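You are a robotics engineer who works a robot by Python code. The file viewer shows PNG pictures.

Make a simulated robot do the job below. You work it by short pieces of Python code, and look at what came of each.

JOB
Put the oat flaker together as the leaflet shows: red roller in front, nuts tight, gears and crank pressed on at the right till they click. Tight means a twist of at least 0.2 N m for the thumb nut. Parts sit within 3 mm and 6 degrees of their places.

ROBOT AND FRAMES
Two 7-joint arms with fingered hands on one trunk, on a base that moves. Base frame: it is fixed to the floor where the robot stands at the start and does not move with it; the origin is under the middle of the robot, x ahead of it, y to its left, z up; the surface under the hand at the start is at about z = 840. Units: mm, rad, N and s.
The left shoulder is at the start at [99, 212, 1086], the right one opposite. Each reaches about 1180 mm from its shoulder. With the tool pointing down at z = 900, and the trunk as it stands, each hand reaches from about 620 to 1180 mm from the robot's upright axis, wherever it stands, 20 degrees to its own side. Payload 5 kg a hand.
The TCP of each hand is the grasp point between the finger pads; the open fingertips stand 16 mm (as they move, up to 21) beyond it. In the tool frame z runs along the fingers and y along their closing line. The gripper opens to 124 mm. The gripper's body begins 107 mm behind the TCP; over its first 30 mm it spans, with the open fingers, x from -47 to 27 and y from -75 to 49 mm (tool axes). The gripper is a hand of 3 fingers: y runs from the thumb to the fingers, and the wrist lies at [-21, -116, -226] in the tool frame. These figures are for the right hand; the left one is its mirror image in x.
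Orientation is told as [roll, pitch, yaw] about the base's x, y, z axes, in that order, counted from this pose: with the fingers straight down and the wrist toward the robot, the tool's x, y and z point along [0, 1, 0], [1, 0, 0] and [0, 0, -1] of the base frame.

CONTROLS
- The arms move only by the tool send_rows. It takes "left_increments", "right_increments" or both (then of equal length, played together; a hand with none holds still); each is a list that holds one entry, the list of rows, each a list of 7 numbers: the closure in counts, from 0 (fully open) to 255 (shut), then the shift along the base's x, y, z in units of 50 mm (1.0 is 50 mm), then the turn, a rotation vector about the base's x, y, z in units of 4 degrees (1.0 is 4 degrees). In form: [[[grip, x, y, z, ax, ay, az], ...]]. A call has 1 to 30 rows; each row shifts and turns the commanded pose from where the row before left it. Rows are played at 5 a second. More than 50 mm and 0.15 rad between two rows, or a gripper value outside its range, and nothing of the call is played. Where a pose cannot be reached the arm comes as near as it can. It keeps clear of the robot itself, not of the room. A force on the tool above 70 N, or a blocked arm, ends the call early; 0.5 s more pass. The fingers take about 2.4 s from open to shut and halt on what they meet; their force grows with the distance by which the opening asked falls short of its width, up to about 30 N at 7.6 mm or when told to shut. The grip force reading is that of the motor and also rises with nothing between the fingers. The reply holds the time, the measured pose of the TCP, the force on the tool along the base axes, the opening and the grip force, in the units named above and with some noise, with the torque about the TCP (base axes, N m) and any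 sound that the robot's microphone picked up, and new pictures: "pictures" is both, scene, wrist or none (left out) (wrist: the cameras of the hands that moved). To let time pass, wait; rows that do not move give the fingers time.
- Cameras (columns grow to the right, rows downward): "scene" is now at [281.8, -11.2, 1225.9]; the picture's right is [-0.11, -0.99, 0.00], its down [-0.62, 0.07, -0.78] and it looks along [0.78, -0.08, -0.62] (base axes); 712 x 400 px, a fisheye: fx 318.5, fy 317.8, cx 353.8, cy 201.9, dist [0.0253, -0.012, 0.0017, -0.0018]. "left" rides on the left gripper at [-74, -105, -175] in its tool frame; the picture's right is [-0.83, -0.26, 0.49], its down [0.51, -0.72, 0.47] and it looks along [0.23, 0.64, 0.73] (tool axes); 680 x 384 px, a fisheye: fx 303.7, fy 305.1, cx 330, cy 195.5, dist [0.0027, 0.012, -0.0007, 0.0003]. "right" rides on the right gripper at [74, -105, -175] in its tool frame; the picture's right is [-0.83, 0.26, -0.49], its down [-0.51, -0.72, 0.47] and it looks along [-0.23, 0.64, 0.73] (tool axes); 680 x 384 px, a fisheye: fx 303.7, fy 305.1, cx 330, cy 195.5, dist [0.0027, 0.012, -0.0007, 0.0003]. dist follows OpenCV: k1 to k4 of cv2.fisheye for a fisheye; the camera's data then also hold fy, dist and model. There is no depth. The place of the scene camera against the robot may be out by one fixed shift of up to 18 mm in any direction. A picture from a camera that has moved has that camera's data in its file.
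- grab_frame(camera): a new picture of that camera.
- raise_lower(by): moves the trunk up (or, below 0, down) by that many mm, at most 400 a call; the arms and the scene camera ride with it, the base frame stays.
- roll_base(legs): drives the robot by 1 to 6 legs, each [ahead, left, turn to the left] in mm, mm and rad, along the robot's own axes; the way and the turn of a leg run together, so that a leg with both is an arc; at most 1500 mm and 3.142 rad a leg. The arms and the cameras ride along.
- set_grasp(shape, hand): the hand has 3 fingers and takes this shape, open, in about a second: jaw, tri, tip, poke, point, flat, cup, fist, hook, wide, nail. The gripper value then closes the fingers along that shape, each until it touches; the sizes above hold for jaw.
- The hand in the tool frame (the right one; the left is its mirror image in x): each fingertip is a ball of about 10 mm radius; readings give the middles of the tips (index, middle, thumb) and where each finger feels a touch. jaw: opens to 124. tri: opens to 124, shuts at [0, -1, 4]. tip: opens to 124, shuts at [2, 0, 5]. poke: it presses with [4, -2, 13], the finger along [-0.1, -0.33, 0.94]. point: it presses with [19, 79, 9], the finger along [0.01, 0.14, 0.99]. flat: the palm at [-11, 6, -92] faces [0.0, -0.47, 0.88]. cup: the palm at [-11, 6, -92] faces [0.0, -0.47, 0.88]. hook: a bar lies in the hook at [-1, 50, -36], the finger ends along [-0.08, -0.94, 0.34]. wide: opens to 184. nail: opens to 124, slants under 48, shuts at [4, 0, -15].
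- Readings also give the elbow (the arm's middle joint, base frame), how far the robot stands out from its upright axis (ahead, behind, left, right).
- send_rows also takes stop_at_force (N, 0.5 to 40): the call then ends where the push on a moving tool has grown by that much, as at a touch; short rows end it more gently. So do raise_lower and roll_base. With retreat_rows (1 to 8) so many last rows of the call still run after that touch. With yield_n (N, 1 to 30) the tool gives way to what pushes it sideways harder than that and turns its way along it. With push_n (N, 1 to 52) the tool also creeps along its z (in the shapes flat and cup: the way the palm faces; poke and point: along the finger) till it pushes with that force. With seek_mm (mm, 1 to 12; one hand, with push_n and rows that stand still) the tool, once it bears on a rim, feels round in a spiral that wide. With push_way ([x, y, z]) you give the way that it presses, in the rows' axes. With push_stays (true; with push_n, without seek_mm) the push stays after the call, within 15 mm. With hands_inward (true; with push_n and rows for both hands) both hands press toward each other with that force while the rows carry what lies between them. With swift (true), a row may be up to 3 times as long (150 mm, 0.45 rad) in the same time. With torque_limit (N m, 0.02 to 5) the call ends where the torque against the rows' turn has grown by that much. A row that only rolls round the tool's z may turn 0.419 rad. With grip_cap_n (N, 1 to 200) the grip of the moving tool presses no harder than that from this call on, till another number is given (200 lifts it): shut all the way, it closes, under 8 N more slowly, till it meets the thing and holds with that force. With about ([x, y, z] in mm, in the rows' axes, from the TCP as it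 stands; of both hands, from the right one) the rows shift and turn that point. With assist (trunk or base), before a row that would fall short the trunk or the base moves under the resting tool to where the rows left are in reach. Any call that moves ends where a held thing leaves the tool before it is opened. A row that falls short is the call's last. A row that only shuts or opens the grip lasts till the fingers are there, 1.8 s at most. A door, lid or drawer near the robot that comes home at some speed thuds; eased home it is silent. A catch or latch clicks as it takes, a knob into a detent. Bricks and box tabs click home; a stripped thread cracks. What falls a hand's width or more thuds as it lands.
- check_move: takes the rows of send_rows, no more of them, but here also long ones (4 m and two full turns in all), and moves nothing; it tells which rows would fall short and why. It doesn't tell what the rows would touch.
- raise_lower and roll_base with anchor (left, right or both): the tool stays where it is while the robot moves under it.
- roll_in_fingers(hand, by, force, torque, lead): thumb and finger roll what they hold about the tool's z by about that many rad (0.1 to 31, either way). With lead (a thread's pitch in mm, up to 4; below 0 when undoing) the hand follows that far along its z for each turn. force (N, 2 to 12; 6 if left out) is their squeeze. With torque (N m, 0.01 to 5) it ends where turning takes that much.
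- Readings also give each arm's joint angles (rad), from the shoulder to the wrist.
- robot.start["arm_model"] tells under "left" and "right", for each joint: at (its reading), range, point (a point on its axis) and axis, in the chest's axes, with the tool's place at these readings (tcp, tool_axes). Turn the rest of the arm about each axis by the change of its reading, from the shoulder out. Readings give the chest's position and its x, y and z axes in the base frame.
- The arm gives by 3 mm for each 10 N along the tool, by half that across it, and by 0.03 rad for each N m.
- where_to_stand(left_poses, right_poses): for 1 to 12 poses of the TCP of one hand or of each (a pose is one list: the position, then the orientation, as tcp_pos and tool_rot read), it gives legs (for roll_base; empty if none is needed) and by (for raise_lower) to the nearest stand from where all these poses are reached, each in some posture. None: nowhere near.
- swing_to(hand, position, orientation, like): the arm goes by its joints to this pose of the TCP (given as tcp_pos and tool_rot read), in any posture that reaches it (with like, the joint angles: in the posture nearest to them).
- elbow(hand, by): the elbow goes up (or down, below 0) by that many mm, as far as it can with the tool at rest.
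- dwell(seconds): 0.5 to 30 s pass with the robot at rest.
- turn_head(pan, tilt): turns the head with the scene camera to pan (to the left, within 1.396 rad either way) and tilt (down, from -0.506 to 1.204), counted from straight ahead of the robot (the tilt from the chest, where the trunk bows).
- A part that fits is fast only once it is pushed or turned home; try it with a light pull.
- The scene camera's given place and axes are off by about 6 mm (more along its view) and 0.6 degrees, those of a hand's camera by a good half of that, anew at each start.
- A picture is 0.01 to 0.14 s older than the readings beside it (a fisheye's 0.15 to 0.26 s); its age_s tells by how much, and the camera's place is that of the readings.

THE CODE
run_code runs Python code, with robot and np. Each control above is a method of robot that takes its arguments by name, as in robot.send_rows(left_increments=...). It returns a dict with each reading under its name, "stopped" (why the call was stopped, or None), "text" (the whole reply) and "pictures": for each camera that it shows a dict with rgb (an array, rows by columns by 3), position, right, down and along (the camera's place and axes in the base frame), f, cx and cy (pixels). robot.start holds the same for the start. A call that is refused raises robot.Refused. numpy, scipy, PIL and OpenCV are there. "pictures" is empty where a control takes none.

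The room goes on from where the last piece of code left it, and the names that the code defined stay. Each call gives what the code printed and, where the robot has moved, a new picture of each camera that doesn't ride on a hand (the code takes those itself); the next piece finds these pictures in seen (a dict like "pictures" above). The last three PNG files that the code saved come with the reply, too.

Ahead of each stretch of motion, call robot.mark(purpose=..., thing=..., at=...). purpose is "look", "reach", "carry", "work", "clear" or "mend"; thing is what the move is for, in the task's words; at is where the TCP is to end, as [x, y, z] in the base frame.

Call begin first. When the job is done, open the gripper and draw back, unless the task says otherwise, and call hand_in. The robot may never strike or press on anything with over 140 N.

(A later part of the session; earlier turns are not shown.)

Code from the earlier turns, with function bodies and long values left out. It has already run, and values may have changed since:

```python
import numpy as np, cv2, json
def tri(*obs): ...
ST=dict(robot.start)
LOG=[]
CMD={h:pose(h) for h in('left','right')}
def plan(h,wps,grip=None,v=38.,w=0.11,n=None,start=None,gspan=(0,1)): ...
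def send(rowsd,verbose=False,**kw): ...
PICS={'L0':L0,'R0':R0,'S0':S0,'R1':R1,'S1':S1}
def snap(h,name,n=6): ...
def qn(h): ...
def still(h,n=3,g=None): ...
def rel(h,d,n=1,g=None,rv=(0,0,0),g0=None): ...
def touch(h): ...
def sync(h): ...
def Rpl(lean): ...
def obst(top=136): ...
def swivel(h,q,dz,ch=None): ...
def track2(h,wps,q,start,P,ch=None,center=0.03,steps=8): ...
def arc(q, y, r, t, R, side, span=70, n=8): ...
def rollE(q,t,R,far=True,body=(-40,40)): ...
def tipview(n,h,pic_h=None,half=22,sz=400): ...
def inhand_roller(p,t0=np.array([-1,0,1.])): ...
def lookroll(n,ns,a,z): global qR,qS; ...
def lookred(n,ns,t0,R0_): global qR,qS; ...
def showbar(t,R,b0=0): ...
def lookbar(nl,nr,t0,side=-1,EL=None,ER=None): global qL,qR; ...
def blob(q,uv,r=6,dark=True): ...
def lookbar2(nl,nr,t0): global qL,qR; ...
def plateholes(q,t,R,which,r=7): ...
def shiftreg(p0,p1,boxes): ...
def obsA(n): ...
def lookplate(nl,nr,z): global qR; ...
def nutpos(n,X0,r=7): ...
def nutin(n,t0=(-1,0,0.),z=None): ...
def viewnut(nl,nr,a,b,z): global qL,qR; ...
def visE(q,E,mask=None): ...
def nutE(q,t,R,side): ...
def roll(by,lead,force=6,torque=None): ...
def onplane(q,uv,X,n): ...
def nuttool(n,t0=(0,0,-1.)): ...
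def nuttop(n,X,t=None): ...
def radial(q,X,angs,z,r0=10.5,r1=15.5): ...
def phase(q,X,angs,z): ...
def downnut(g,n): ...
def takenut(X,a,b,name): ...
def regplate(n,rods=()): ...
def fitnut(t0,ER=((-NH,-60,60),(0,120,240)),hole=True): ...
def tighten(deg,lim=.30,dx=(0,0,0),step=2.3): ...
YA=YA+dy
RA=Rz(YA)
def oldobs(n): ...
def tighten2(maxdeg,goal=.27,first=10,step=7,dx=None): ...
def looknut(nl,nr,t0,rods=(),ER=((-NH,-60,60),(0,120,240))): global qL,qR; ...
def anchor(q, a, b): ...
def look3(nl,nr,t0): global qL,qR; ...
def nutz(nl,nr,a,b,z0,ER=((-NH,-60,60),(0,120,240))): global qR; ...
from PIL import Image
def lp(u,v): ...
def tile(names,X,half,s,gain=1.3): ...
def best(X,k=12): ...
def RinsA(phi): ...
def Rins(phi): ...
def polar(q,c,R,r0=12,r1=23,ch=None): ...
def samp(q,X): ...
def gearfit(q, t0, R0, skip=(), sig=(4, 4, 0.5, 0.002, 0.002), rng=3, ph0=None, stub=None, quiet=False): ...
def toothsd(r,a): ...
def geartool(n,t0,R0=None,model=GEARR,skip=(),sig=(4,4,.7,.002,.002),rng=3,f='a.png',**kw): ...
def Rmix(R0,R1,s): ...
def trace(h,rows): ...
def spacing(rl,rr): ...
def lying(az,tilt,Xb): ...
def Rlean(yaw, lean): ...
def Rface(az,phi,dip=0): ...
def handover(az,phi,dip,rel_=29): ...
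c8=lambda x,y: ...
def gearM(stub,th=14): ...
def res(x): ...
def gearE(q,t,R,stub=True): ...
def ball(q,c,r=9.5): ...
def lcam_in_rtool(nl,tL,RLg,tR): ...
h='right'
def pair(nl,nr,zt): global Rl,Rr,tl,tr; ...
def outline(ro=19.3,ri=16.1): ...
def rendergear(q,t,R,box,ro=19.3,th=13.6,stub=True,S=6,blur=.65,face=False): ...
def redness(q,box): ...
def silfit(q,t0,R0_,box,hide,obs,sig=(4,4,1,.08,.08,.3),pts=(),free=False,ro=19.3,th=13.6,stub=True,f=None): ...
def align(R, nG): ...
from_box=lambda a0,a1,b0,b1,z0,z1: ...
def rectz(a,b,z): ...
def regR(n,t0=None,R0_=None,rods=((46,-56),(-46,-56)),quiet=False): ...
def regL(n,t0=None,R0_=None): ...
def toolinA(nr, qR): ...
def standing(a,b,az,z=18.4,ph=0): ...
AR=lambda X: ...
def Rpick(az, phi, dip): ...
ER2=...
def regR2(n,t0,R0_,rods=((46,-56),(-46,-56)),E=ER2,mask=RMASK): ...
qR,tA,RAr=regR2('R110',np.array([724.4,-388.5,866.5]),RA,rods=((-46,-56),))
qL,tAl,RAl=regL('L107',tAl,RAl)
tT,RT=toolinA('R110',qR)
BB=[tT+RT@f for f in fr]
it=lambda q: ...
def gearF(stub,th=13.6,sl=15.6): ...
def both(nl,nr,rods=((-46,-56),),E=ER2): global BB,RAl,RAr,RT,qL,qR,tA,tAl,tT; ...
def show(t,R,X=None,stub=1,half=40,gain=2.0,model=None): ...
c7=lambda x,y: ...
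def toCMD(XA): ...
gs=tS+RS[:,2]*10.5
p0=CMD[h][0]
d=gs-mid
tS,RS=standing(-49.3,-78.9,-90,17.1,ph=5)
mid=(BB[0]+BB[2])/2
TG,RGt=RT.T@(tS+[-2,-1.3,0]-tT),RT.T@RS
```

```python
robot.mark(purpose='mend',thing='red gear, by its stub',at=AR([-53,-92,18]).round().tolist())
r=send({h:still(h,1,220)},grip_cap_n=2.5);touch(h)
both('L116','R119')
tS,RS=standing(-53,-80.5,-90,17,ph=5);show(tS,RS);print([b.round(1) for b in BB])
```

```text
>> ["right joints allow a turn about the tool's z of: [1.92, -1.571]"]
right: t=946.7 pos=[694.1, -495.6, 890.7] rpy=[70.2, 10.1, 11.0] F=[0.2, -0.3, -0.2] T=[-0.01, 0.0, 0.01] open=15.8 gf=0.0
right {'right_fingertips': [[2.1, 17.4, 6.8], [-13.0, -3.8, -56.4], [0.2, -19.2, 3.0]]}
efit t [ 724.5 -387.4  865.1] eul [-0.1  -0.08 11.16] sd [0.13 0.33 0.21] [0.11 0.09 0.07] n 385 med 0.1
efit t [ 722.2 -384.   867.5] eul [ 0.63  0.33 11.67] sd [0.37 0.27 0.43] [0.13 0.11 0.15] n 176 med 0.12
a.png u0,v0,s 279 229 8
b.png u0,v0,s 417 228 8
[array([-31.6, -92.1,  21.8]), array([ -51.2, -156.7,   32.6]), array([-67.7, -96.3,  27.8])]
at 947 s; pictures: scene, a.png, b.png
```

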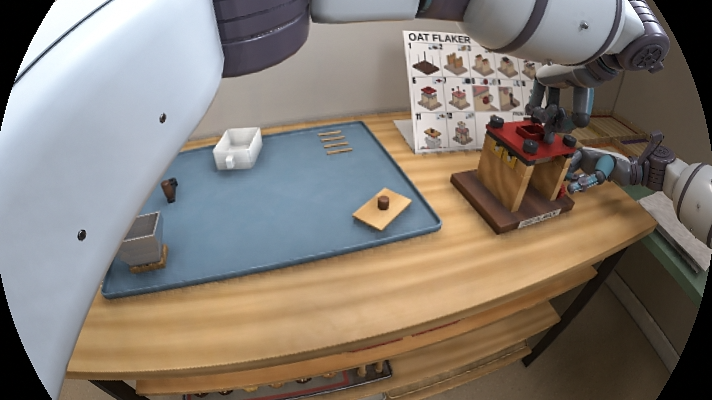

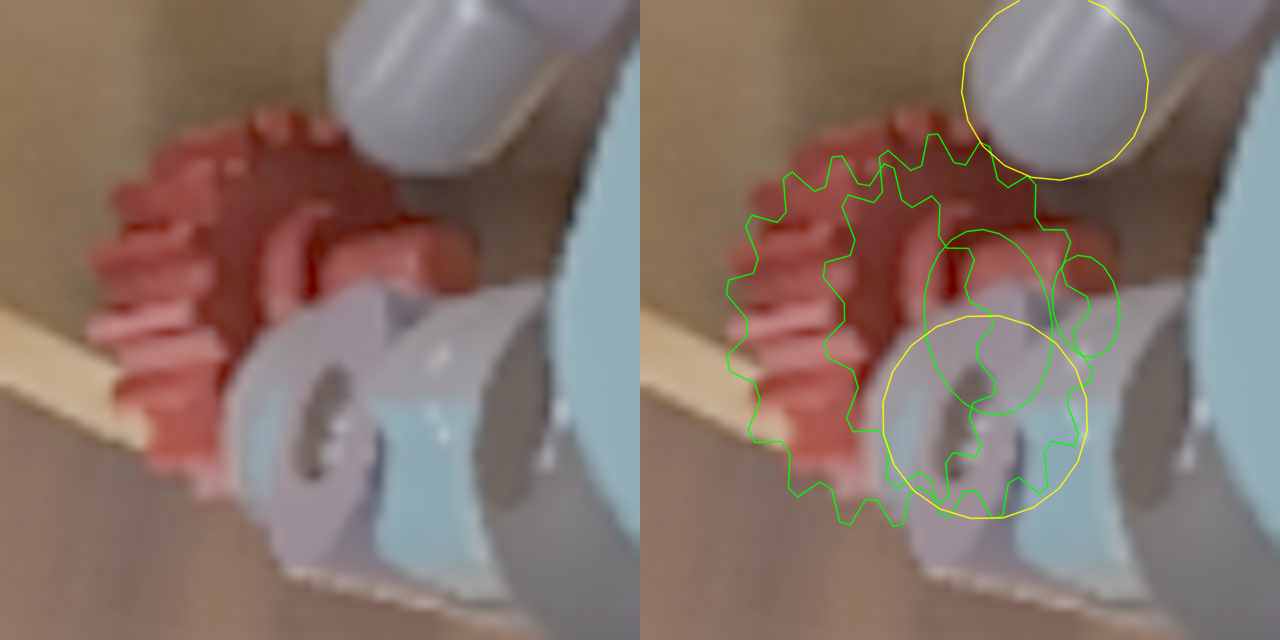

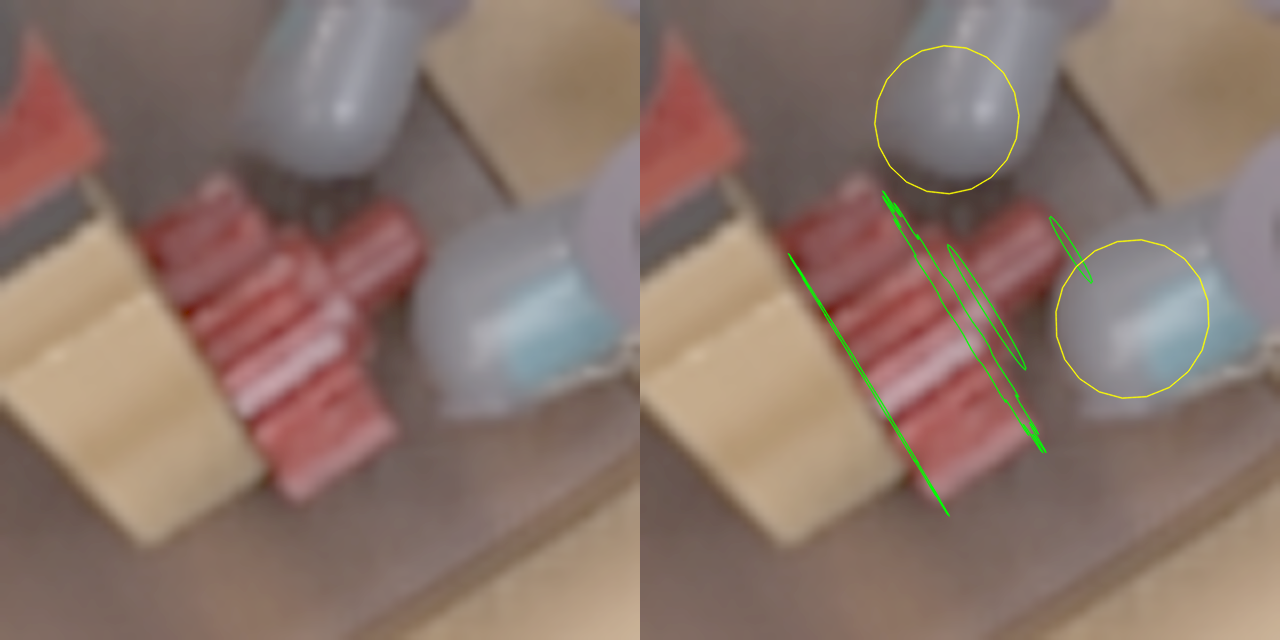

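```python
EL_=[((-59.8,-45,111.7),(-59.8,64,111.7)),((59.8,-40,119.7),(59.8,40,119.7)),((-20,-68.3,119.7),(30,-68.3,119.7)),((-60,-65,5),(-60,-65,90)),((-60,-47,5),(-60,-47,90)),((-60,-63,0),(-60,-49,0)),((-60,49,0),(-60,63,0)),((-60,47,3),(-60,47,50)),((-60,65,3),(-60,65,50)),((16,-23,132.7),(16,0,132.7)),((-16,-23,132.7),(-16,0,132.7)),((-14,-25.7,132.7),(14,-25.7,132.7)),((83.7,-105,0),(83.7,-88,0)),((-80,108.7,0),(-50,108.7,0))]
OAl=np.array([724.4,-387.3,868.2])
def both(nl,nr,rods=((-46,-56),),E=None,new=True):
    global qR,qL,tA,RAr,tAl,RAl,tT,RT,BB
    if new:snap('left',nl);snap('right',nr)
    qR,tA,RAr=regR2(nr,tA,RA,rods=rods,E=E or ER2);qL,tAl,RAl=regL(nl,OAl,RA)
    tT,RT=toolinA(nr,qR);BB=[tT+RT@(np.array(f)+[0,1.2,0]) for f in ST['right_fingertips']]
both('L116','R119',new=False)
Se,e=tri((qR,334.1,261.9),(qL,468.0,256.5));print(Se,e)
tS,RS=standing(Se[0],Se[1]+15.6,-90,Se[2],ph=0);show(tS,RS)
```

```text
efit t [ 724.5 -387.4  865.1] eul [-0.1  -0.07 11.15] sd [0.14 0.33 0.21] [0.11 0.09 0.07] n 385 med 0.1
efit t [ 723.4 -384.9  866.6] eul [ 0.02  0.12 11.16] sd [0.22 0.28 0.3 ] [0.13 0.1  0.14] n 219 med 0.17
[-49.30808152 -94.98096422  16.81656376] [0.4, 0.4]
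a.png u0,v0,s 279 225 8
b.png u0,v0,s 414 225 8
at 947 s; pictures: a.png, b.png
```

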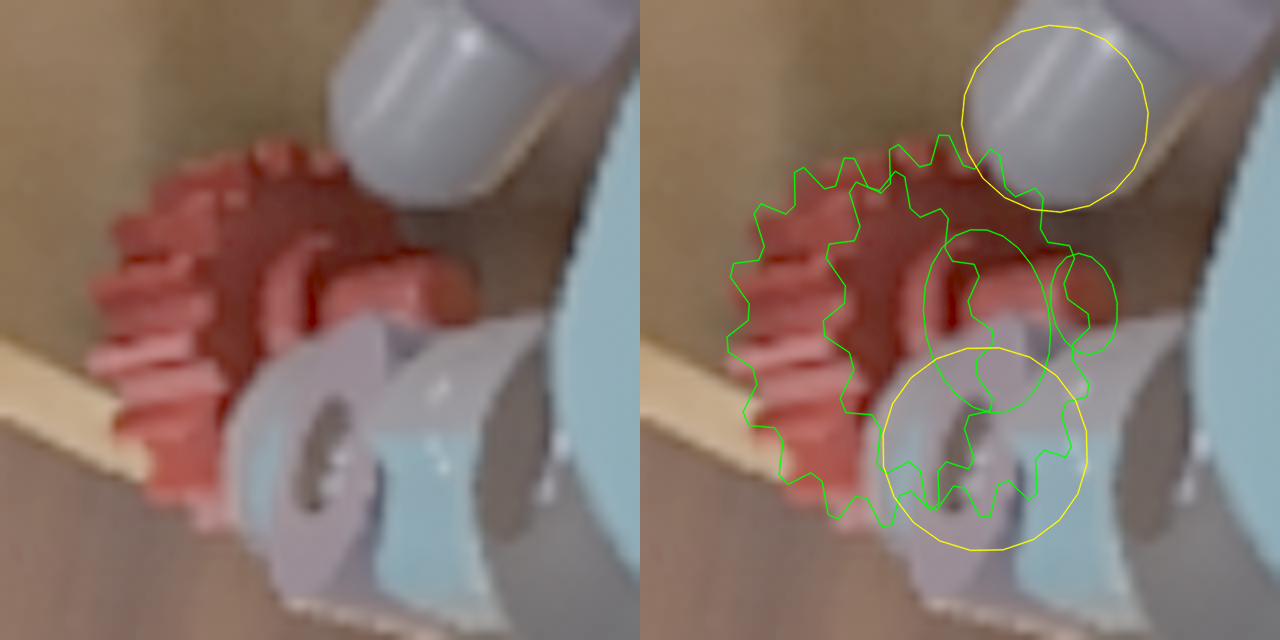

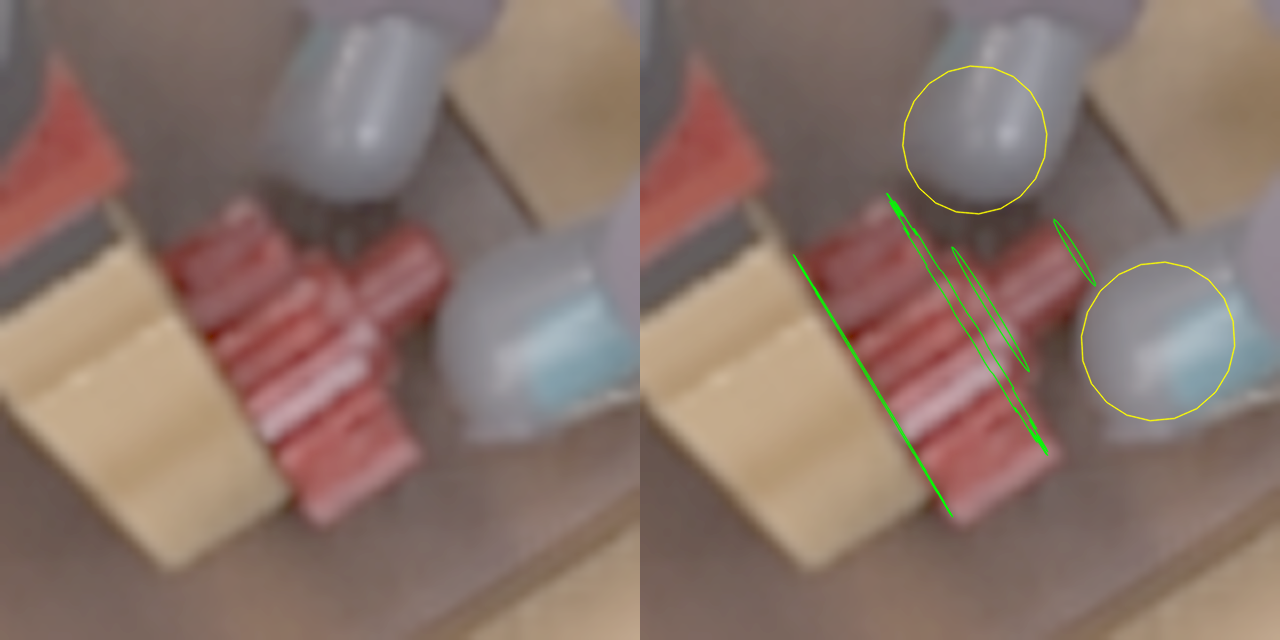

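```python
tS,RS=standing(-49.9,-79.5,-89,16.8,ph=0);gs=tS+RS[:,2]*10.3
CMD[h]=sync(h);mid=(BB[0]+BB[2])/2;d=(gs-mid);p0=CMD[h][0];print(d)
r=send({h:plan(h,[(p0+RA@[d[0],d[1]*.3,d[2]*.75],None),(p0+RA@(d*[1,1,.93]),None)],v=2.5)+still(h,3)});touch(h)
both('L117','R120');show(tS,RS);mid=(BB[0]+BB[2])/2;print('tips mid - stub point',(mid-gs).round(1),[b.round(1) for b in BB])
```

```text
[-0.10926113  4.38449165 -7.99138239]
  >> ["right joints allow a turn about the tool's z of: [1.92, -1.571]"]
right: t=948.6 pos=[693.0, -491.0, 884.2] rpy=[70.2, 10.1, 11.0] F=[-0.7, 0.3, -0.4] T=[-0.05, -0.04, 0.01] open=15.8 gf=0.0
right {'right_fingertips': [[3.1, 18.1, 6.3], [-13.0, -3.8, -56.4], [0.2, -19.2, 3.0]]}
efit t [ 723.8 -388.2  863.4] eul [-0.16 -0.06 11.08] sd [0.12 0.31 0.18] [0.1  0.06 0.07] n 419 med 0.1
efit t [ 723.4 -384.9  866.6] eul [ 0.    0.13 11.16] sd [0.22 0.27 0.3 ] [0.12 0.09 0.14] n 218 med 0.15
a.png u0,v0,s 277 221 8
b.png u0,v0,s 415 225 8
tips mid - stub point [-0.  -0.7  1.6] [array([-31.3, -88.5,  15.9]), array([ -51.8, -153. ,   25.7]), array([-68.3, -92.6,  20.9])]
at 956 s; pictures: scene, a.png, b.png
```

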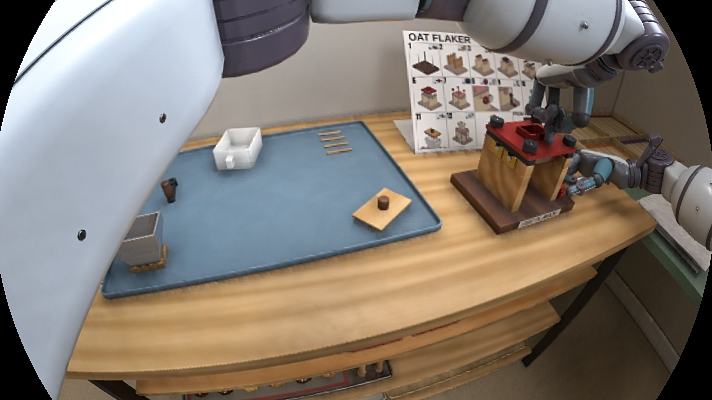

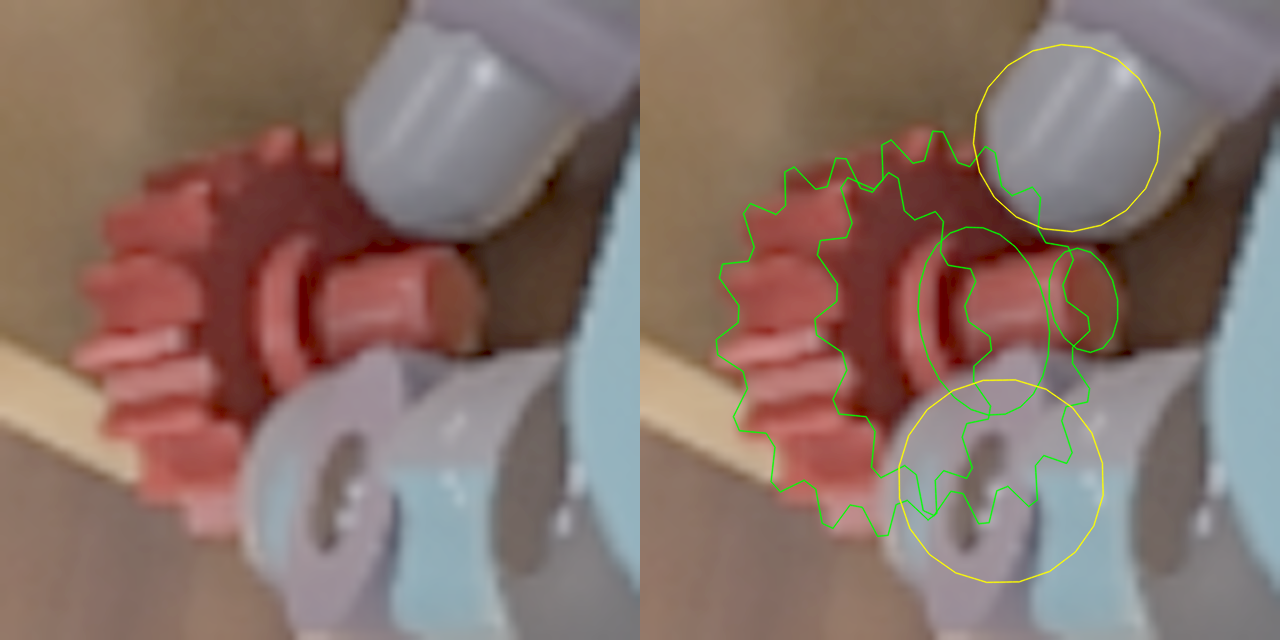

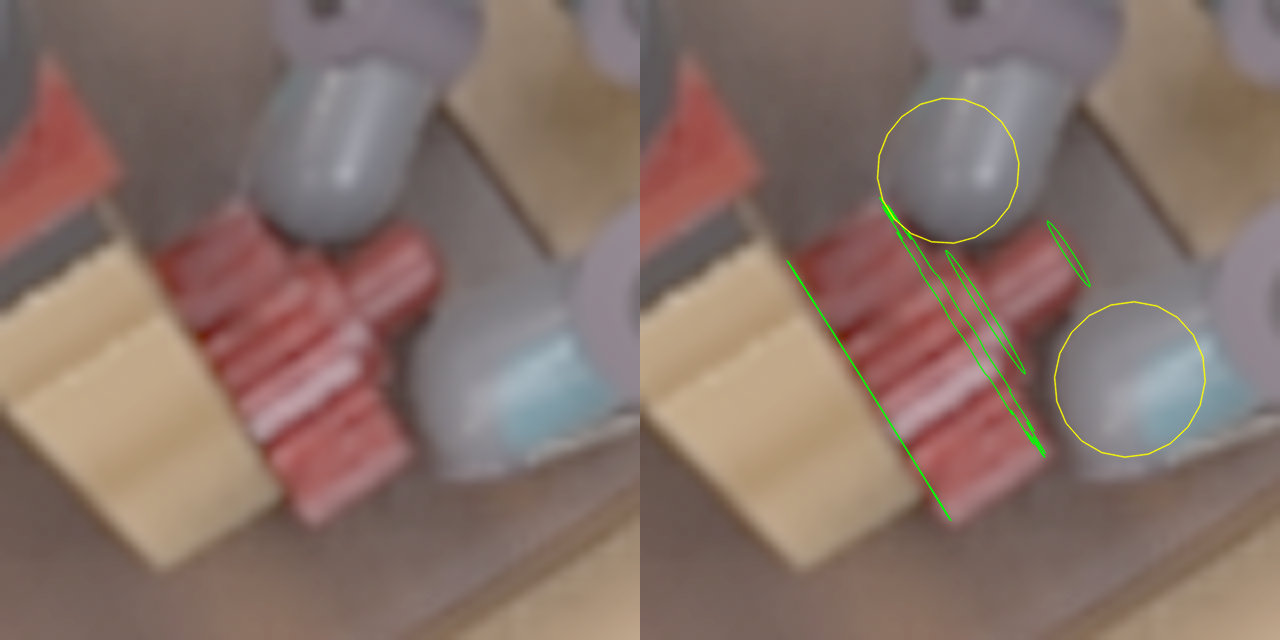

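```python
r=send({h:rel(h,RA@[0,.6,-1.3],3,rv=(0,0,-5))+still(h,3)});touch(h)
both('L118','R121');mid=(BB[0]+BB[2])/2;print('tips mid - stub point',(mid-gs).round(1),[b.round(1) for b in BB])
if abs((mid-gs)[2])<1.1:
    r=send({h:rel(h,[0,0,0],4,g=241)+still(h,2,241)},grip_cap_n=2.5);touch(h)
    both('L119','R122')
show(tS,RS)
```

```text
>> ["right joints allow a turn about the tool's z of: [2.094, -1.571]"]
right: t=961.1 pos=[693.4, -490.9, 881.7] rpy=[70.1, 10.0, 6.1] F=[-0.5, -0.1, -0.6] T=[-0.03, 0.01, 0.02] open=15.9 gf=0.1
right {'right_fingertips': [[3.1, 18.1, 6.3], [-13.0, -3.8, -56.4], [0.3, -19.8, 2.6]]}
efit t [ 724.2 -388.1  863.3] eul [-0.19 -0.08 11.07] sd [0.12 0.31 0.18] [0.1  0.06 0.07] n 425 med 0.1
efit t [ 723.4 -384.8  866.7] eul [-0.    0.12 11.16] sd [0.22 0.28 0.3 ] [0.13 0.1  0.14] n 219 med 0.16
tips mid - stub point [ 0.6  0.1 -0.6] [array([-30.2, -89.1,  13.5]), array([ -56.2, -151.6,   23.3]), array([-68. , -90.3,  18.9])]
  >> ["right joints allow a turn about the tool's z of: [2.094, -1.571]"]
right: t=962.8 pos=[693.5, -491.3, 882.0] rpy=[70.1, 10.0, 6.1] F=[0.4, -0.3, -0.2] T=[0.02, 0.02, 0.03] open=10.9 gf=2.5
right {'right_fingertips': [[2.5, 10.8, 4.3], [-12.4, -3.9, -60.1], [-0.1, -14.0, 2.1]], 'right_touch': [[1.9, 4.8, 5.0], None, [2.6, -12.4, 8.4]]}
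efit t [ 724.5 -388.1  863.2] eul [-0.12 -0.13 11.06] sd [0.12 0.31 0.18] [0.1  0.07 0.07] n 425 med 0.11
efit t [ 723.5 -384.7  866.4] eul [ 0.02  0.12 11.22] sd [0.23 0.28 0.31] [0.13 0.1  0.15] n 219 med 0.16
a.png u0,v0,s 275 222 8
b.png u0,v0,s 415 225 8
at 963 s; pictures: scene, a.png, b.png
```

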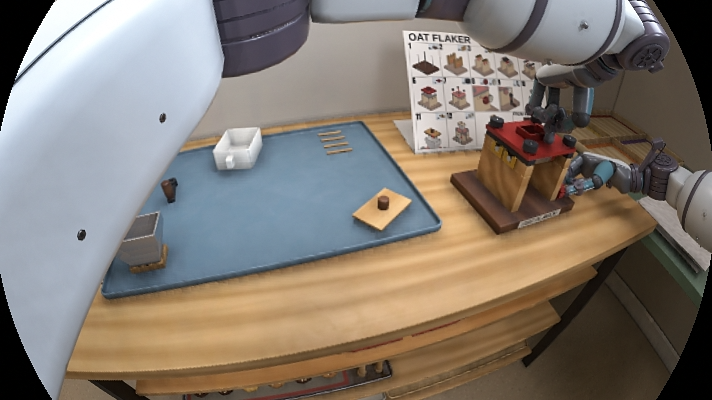

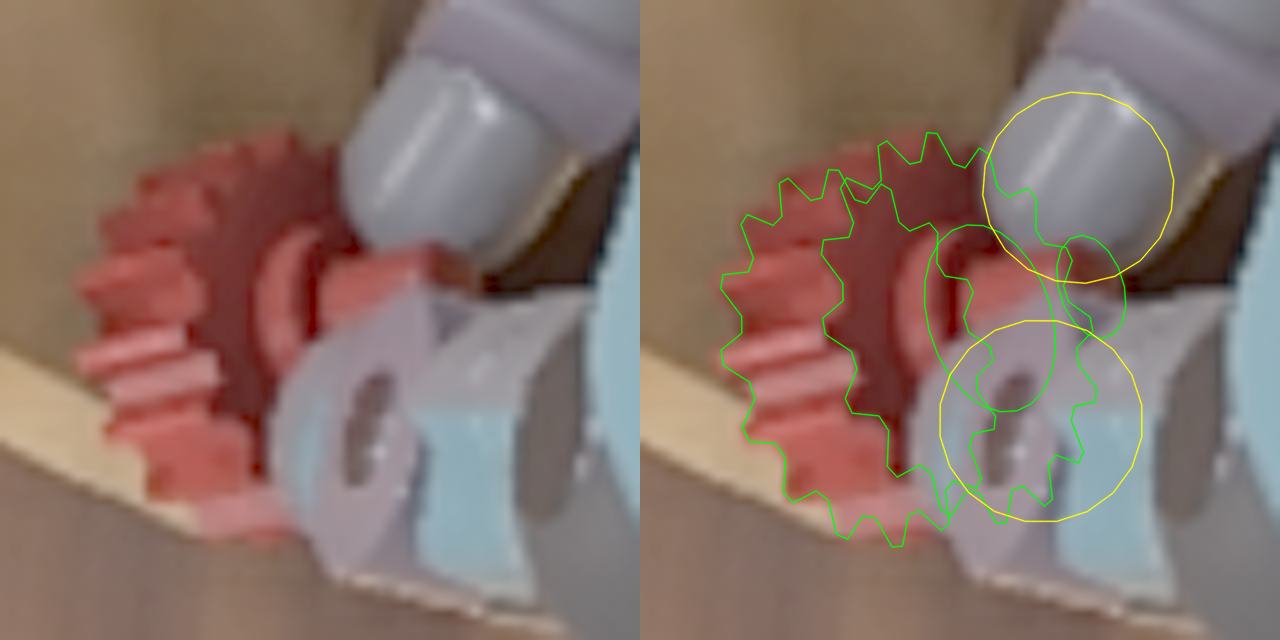

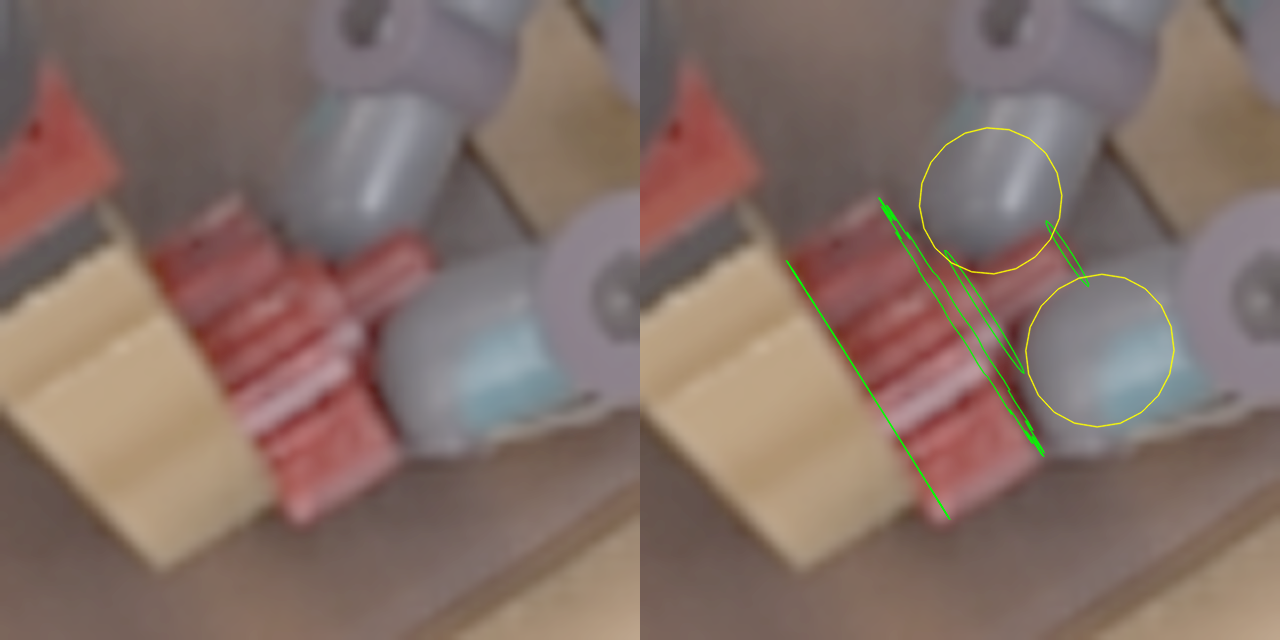

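```python
robot.mark(purpose='carry',thing='red gear',at=AR([-18,-96,91]).round().tolist())
TG,RGt=RT.T@(tS+[0,.5,0]-tT),RT.T@RS
r=send({h:plan(h,[(CMD[h][0]+RA@[0,-4,5],None)],v=3)+still(h,3)});touch(h)
both('L120','R123');show(tT+RT@TG,RT@RGt)
```

```text
>> ["right joints allow a turn about the tool's z of: [1.92, -1.571]"]
right: t=965.1 pos=[695.1, -495.3, 886.9] rpy=[70.1, 10.0, 6.1] F=[1.0, -3.2, 3.3] T=[0.04, 0.05, 0.05] open=5.9 gf=1.1
right {'right_fingertips': [[3.6, 11.0, 4.3], [-13.4, -4.2, -62.2], [1.2, -13.5, 3.2]]}
efit t [ 724.9 -387.5  864.8] eul [-0.1  -0.18 11.17] sd [0.13 0.32 0.19] [0.1  0.07 0.07] n 400 med 0.1
efit t [ 723.6 -384.7  866.2] eul [ 0.    0.1  11.19] sd [0.23 0.28 0.3 ] [0.13 0.1  0.15] n 219 med 0.15
a.png u0,v0,s 275 222 8
b.png u0,v0,s 417 222 8
at 965 s; pictures: scene, a.png, b.png
```

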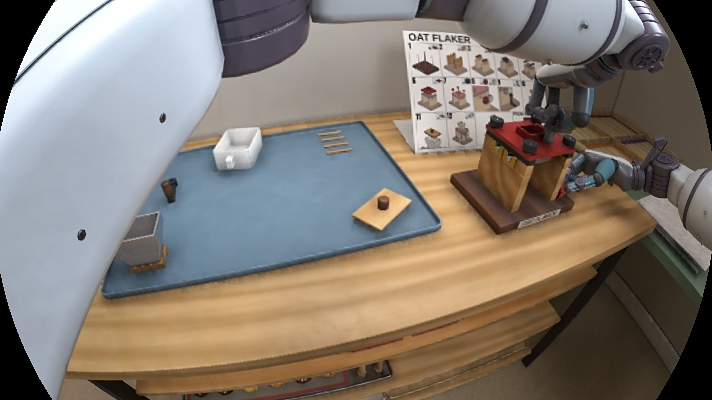

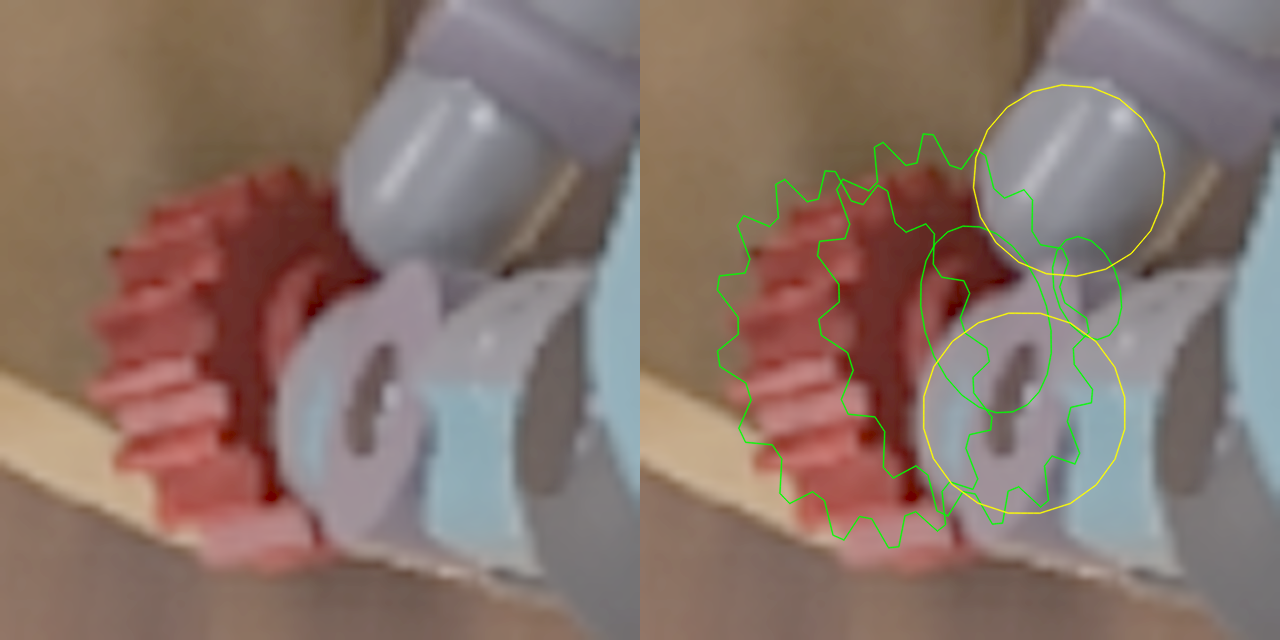

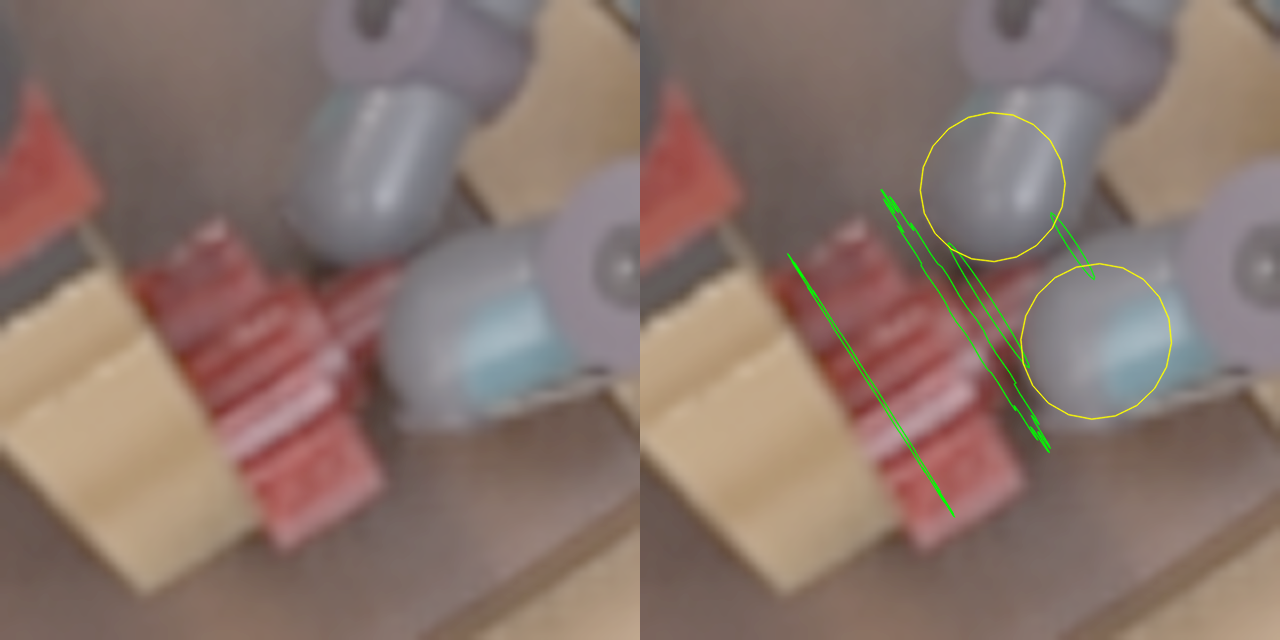

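```python
for l in LOG:
    if l['t']>866:
        print(l['t'],'L',l.get('left_mean force'),l['left_opening'],'| R',l.get('right_mean force'),l['right_force'],l['right_opening'],l['right_finger_force'],l.get('right_touch'))
print(robot.start['text'] if 'text' in robot.start else robot.start.keys())
```

```text
866.5 L [-0.17, -0.01, 0.12] 35.9 | R [-0.22, 0.02, -0.29] [-0.1, 0.2, 0.2] 54.9 0.0 None
867.9 L [0.09, -0.3, 0.11] 35.9 | R [0.04, 0.52, 0.37] [0.2, 0.6, 0.6] 47.9 0.1 None
869.8 L [-0.04, 0.01, 0.08] 35.9 | R [0.12, -0.04, 0.21] [-0.1, 0.6, 0.9] 24.9 11.4 [[10.1, 13.0, 5.5], [-9.9, 14.9, 4.5], [-2.0, -18.7, 5.7]]
871.1 L None 35.9 | R None [-0.1, 0.1, 0.4] 24.6 11.5 [[10.2, 12.9, 5.6], [-10.0, 14.2, 5.3], [-1.7, -18.4, 6.0]]
872.7 L None 0.1 | R None [0.2, -0.1, -0.5] 24.6 11.3 [[9.7, 12.7, 5.7], [-10.1, 13.6, 5.1], [-2.1, -17.8, 6.0]]
875.2 L None 0.1 | R None [-0.5, 1.8, -0.3] 5.6 0.2 None
876.7 L [0.27, 0.05, 0.19] 0.1 | R [-0.09, 0.03, -0.12] [0.1, 0.0, 0.4] 0.1 16.4 None
878.4 L None 112.3 | R None [0.2, -0.7, -0.5] 0.1 15.7 None
884.5 L [0.02, 0.23, -0.3] 54.3 | R [-0.1, -0.23, -0.16] [0.4, 0.1, 0.2] 54.6 0.1 None
887.4 L [0.27, -0.06, -0.23] 54.3 | R [0.15, 0.31, -0.12] [0.5, -0.4, 0.6] 54.6 0.1 None
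889.7 L [0.08, 0.19, -0.09] 31.7 | R [-0.17, -0.12, -0.19] [-0.5, -0.2, -0.6] 54.6 0.1 None
891.2 L [0.23, 0.01, -0.86] 31.7 | R [0.34, -0.46, 0.15] [0.6, -0.2, -0.1] 54.6 0.0 None
895.5 L [0.31, -0.14, -0.1] 32.3 | R [0.0, 0.32, -0.04] [-0.6, -1.0, 0.2] 54.4 0.1 None
898.4 L [-0.18, -0.05, -0.13] 31.0 | R [0.15, 0.1, -0.5] [-0.1, -0.4, -0.8] 54.4 0.0 None
900.5 L [-0.43, 0.16, -0.12] 31.0 | R [0.06, -0.19, 0.16] [0.9, 0.7, 0.7] 26.8 4.8 [[9.0, 12.4, 4.7], [-7.4, 14.6, 4.9], [-1.1, -19.4, 3.7]]
901.0 L [-0.85, 0.2, 0.22] 31.1 | R [0.22, 0.11, 0.06] [0.9, -0.3, 0.1] 24.3 6.1 [[9.5, 11.6, 5.2], [-7.4, 14.1, 5.0], [-1.4, -17.1, 4.1]]
902.6 L [-0.18, 0.08, 0.05] 56.0 | R [0.23, 0.02, -0.01] [-0.6, 0.3, 0.3] 24.1 6.6 [[8.0, 12.6, 5.0], [-7.5, 14.9, 4.7], [-0.3, -18.2, 3.8]]
904.7 L [-0.31, 0.04, 0.1] 56.7 | R [0.01, 0.07, -0.12] [0.1, -0.2, 1.0] 23.4 6.4 [[8.7, 11.7, 4.9], [-8.3, 14.0, 6.0], [-0.3, -18.0, 4.3]]
906.3 L None 0.2 | R None [0.4, 0.2, 0.4] 23.4 5.9 [[9.0, 12.6, 5.8], [-8.2, 13.6, 5.4], [-1.3, -17.4, 4.3]]
911.2 L None 0.2 | R None [0.0, -0.7, -1.0] 24.1 6.2 [[9.2, 11.9, 5.4], [-7.3, 13.7, 4.8], [-0.7, -17.7, 4.3]]
915.7 L [-0.04, -0.05, -0.1] 0.2 | R [0.19, -0.02, -0.14] [0.5, 0.0, 0.5] 24.7 6.2 [[7.3, 13.2, 5.1], [-7.9, 13.6, 3.7], [-0.1, -18.7, 3.5]]
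917.8 L None 0.2 | R None [0.3, -0.3, 0.5] 18.9 4.2 None
918.6 L [1.49, 1.93, 11.59] 0.2 | R [-0.13, 0.3, -0.12] [0.1, 0.1, 0.0] 2.9 0.1 None
920.0 L None 0.2 | R None [0.8, 0.7, 1.0] 0.1 8.9 None
921.5 L None 0.2 | R None [-0.8, 0.1, 0.6] 28.5 0.1 None
922.7 L None 0.2 | R None [-0.7, -0.5, -0.2] 114.5 0.0 None
927.1 L [-0.73, 0.18, 1.37] 0.2 | R [-0.06, 0.18, -0.07] [-0.3, 0.8, -0.3] 52.5 0.1 None
929.8 L [-0.33, -0.16, 1.08] 0.2 | R [0.11, 0.09, 0.0] [-0.2, -0.4, 0.7] 49.3 0.1 None
931.4 L [-0.41, 0.14, 0.88] 0.2 | R [-0.15, -0.05, -0.36] [-0.4, -0.2, -0.3] 43.9 0.0 None
933.4 L [-0.64, -0.33, 1.36] 0.2 | R [-0.11, -0.86, 0.37] [0.3, -1.7, 0.6] 20.6 6.6 [[3.2, 11.8, 8.4], None, [0.8, -14.0, 5.1]]
935.1 L None 0.2 | R None [0.4, 0.4, -0.7] 0.0 0.9 None
937.7 L [0.16, -0.33, 0.53] 0.2 | R [0.13, 0.01, 0.02] [-0.4, -0.8, 0.9] 23.8 0.2 None
940.5 L [-0.2, -0.07, 0.47] 0.2 | R [0.29, -1.86, 0.45] [-0.2, -0.1, 0.8] 19.7 0.0 None
941.6 L [-0.19, 0.28, -0.01] 0.2 | R [-0.29, 0.16, -0.27] [0.6, 0.2, 0.3] 14.4 0.0 None
943.0 L [-0.33, -0.2, 0.84] 0.2 | R [0.22, -1.53, 0.82] [1.1, -1.4, 1.7] 0.7 5.2 [[3.2, 7.1, 9.8], None, [-0.9, -3.4, 4.0]]
944.0 L [0.07, -0.15, 0.06] 0.2 | R [1.45, -4.08, 5.04] [0.9, -4.4, 5.9] 0.1 2.7 [[2.2, 6.7, 11.3], None, [0.8, -6.3, 6.9]]
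945.5 L [-0.03, -0.2, 0.04] 0.2 | R [0.06, 0.47, -0.85] [-0.4, 0.8, 1.5] 0.1 2.2 None
946.7 L [0.15, 0.07, 0.16] 0.2 | R [-0.11, 0.01, -0.2] [0.2, -0.3, -0.2] 15.8 0.0 None
948.6 L [0.25, -0.16, -0.05] 0.2 | R [0.31, -0.13, 0.15] [-0.7, 0.3, -0.4] 15.8 0.0 None
961.1 L [-0.76, -0.22, 0.76] 0.2 | R [0.16, 0.35, -0.31] [-0.5, -0.1, -0.6] 15.9 0.1 None
962.8 L [-0.34, -0.07, 0.8] 0.2 | R [0.02, -0.43, 0.41] [0.4, -0.3, -0.2] 10.9 2.5 [[1.9, 4.8, 5.0], None, [2.6, -12.4, 8.4]]
965.1 L [-0.17, 0.24, 0.81] 0.2 | R [0.24, -0.43, 0.14] [1.0, -3.2, 3.3] 5.9 1.1 None
t: 0.0
left_tcp_pos: [626.5, 296.4, 1069.4]
left_tool_rot: [0.0, -0.001, 0.001]
left_force: [0.1, 0.2, 0.1]
left_wrist_torque: [0.03, -0.01, 0.0]
left_opening: 123.5
left_finger_force: 0.1
left_shape: jaw
left_fingertips: [[-8.6, 70.6, 3.7], [15.7, 70.8, 5.5], [-0.3, -71.8, 1.8]]
left_joint angles: [1.698, 0.93, -0.367, 2.22, 1.161, -2.011, 0.81]
left_elbow: [374.3, 589.4, 971.0]
right_tcp_pos: [637.8, -273.1, 1113.3]
right_tool_rot: [-0.002, -0.001, 0.002]
right_force: [0.8, -0.2, 0.6]
right_wrist_torque: [0.0, 0.0, 0.0]
right_opening: 123.8
right_finger_force: 0.0
right_shape: jaw
right_fingertips: [[9.3, 71.6, 3.7], [-16.1, 71.9, 5.3], [0.2, -71.2, 1.6]]
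right_joint angles: [1.946, 0.965, -0.595, 2.157, -1.887, 1.953, -2.251]
right_elbow: [387.1, -594.4, 1040.9]
trunk travel left (down, up): [-275.0, 288.0]
robot x, y, heading: [2.4, 0.5, -0.003]
stands out: [733.0, 297.0, 685.0, 690.0]
chest position: [82.6, 0.7, 1097.5]
chest axes: [[0.8074, 0.0, -0.59], [0.0, 1.0, 0.0], [0.59, 0.0, 0.8074]]
head pan, tilt: [-0.106, 0.672]
at 965 s; pictures: none, as the robot has not moved
```

```python
robot.mark(purpose='mend',thing='red gear, by its rim',at=AR([-50,-78,20]).round().tolist())
r=send({h:still(h,1,215)})
RG_=Rpick(YA+90-6,88,48);PC=np.array([.8,.4,3.8])
CMD[h]=sync(h);gs=np.array([-50,-73.4,17.]);gp=toCMD(gs)-RG_@PC
w=[(CMD[h][0]+RA@[0,-12,7],Rmix(CMD[h][1],RG_,.3)),(gp-RG_[:,2]*30+RA@[0,-3,0],RG_)]
RI2=Rpick(YA+90,60,48)
q=track2('right',w+[(gp,RG_),(gp+[0,-25,25],RG_),(AR([-18,-110,91]),RI2),(AR([-18,-80,91]),RI2)],qn('right'),CMD['right'],obst())
r=send({h:plan(h,w,v=7,w=.07,grip=152,gspan=(.25,.9))+still(h,4,152)});touch(h)
both('L121','R124');mid=(BB[0]+BB[2])/2;print('tips mid - target',(mid-gs).round(1),[b.round(1) for b in BB]);show(tS,RS)
Image.fromarray(PICS['R124']['rgb']).resize((1360,768),Image.LANCZOS).save('c.png')
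```

```text
>> ["right joints allow a turn about the tool's z of: [1.92, -1.571]"]
right: t=966.1 pos=[694.9, -494.8, 886.7] rpy=[70.1, 10.0, 6.1] F=[0.2, -0.2, 0.0] T=[0.03, 0.02, 0.03] open=21.0 gf=0.0
[ 697. -506.  894.] [62.  8.  5.] [ 1.5   1.46 -0.98  1.47  2.59 -1.03 -0.03] err 0.0 cam 108 el [ 176. -684. 1047.] clear 102 206
[ 693. -495.  906.] [42.  2.  5.] [ 1.53  1.52 -0.91  1.65  2.24 -0.93  0.05] err 0.0 cam 108 el [ 156. -688. 1069.] clear 71 217
[ 690. -472.  884.] [42.  2.  5.] [ 1.49  1.52 -0.92  1.7   2.23 -0.86  0.06] err 0.0 cam 108 el [ 155. -688. 1067.] clear 44 233
[ 690. -497.  909.] [42.  2.  5.] [ 1.5   1.52 -0.88  1.65  2.25 -0.93  0.05] err 0.0 cam 108 el [ 152. -688. 1071.] clear 47 234
[ 728. -500.  957.] [42. 30. 11.] [ 1.85  1.16 -0.9   1.25  1.93 -1.68  0.36] err 0.0 cam 108 el [ 311. -639. 1032.] clear 76 192
[ 722. -471.  957.] [42. 30. 11.] [ 1.87  1.18 -0.95  1.34  1.96 -1.63  0.41] err 0.0 cam 108 el [ 302. -643. 1037.] clear 72 192
  >> ["right joints allow a turn about the tool's z of: [2.967, -1.92]"]
right: t=969.1 pos=[692.1, -495.2, 906.0] rpy=[42.1, 1.8, 4.9] F=[0.3, 0.0, 0.3] T=[0.01, -0.02, -0.01] open=49.9 gf=0.1
right {'right_fingertips': [[-0.3, 35.0, 5.1], [-13.6, -4.5, -57.4], [0.6, -36.1, 2.3]]}
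efit t [ 724.9 -387.2  865.7] eul [-5.000e-02 -1.000e-02  1.115e+01] sd [0.16 0.3  0.36] [0.08 0.11 0.07] n 380 med 0.1
efit t [ 723.6 -384.9  866.4] eul [1.000e-02 8.000e-02 1.122e+01] sd [0.23 0.28 0.3 ] [0.13 0.1  0.14] n 219 med 0.14
tips mid - target [ -2.2 -23.1  21. ] [array([-16.9, -99.8,  35.4]), array([ -60.5, -147.1,   74.1]), array([-87.6, -93.2,  40.5])]
a.png u0,v0,s 274 229 8
b.png u0,v0,s 415 225 8
at 969 s; pictures: scene, a.png, b.png, c.png
```

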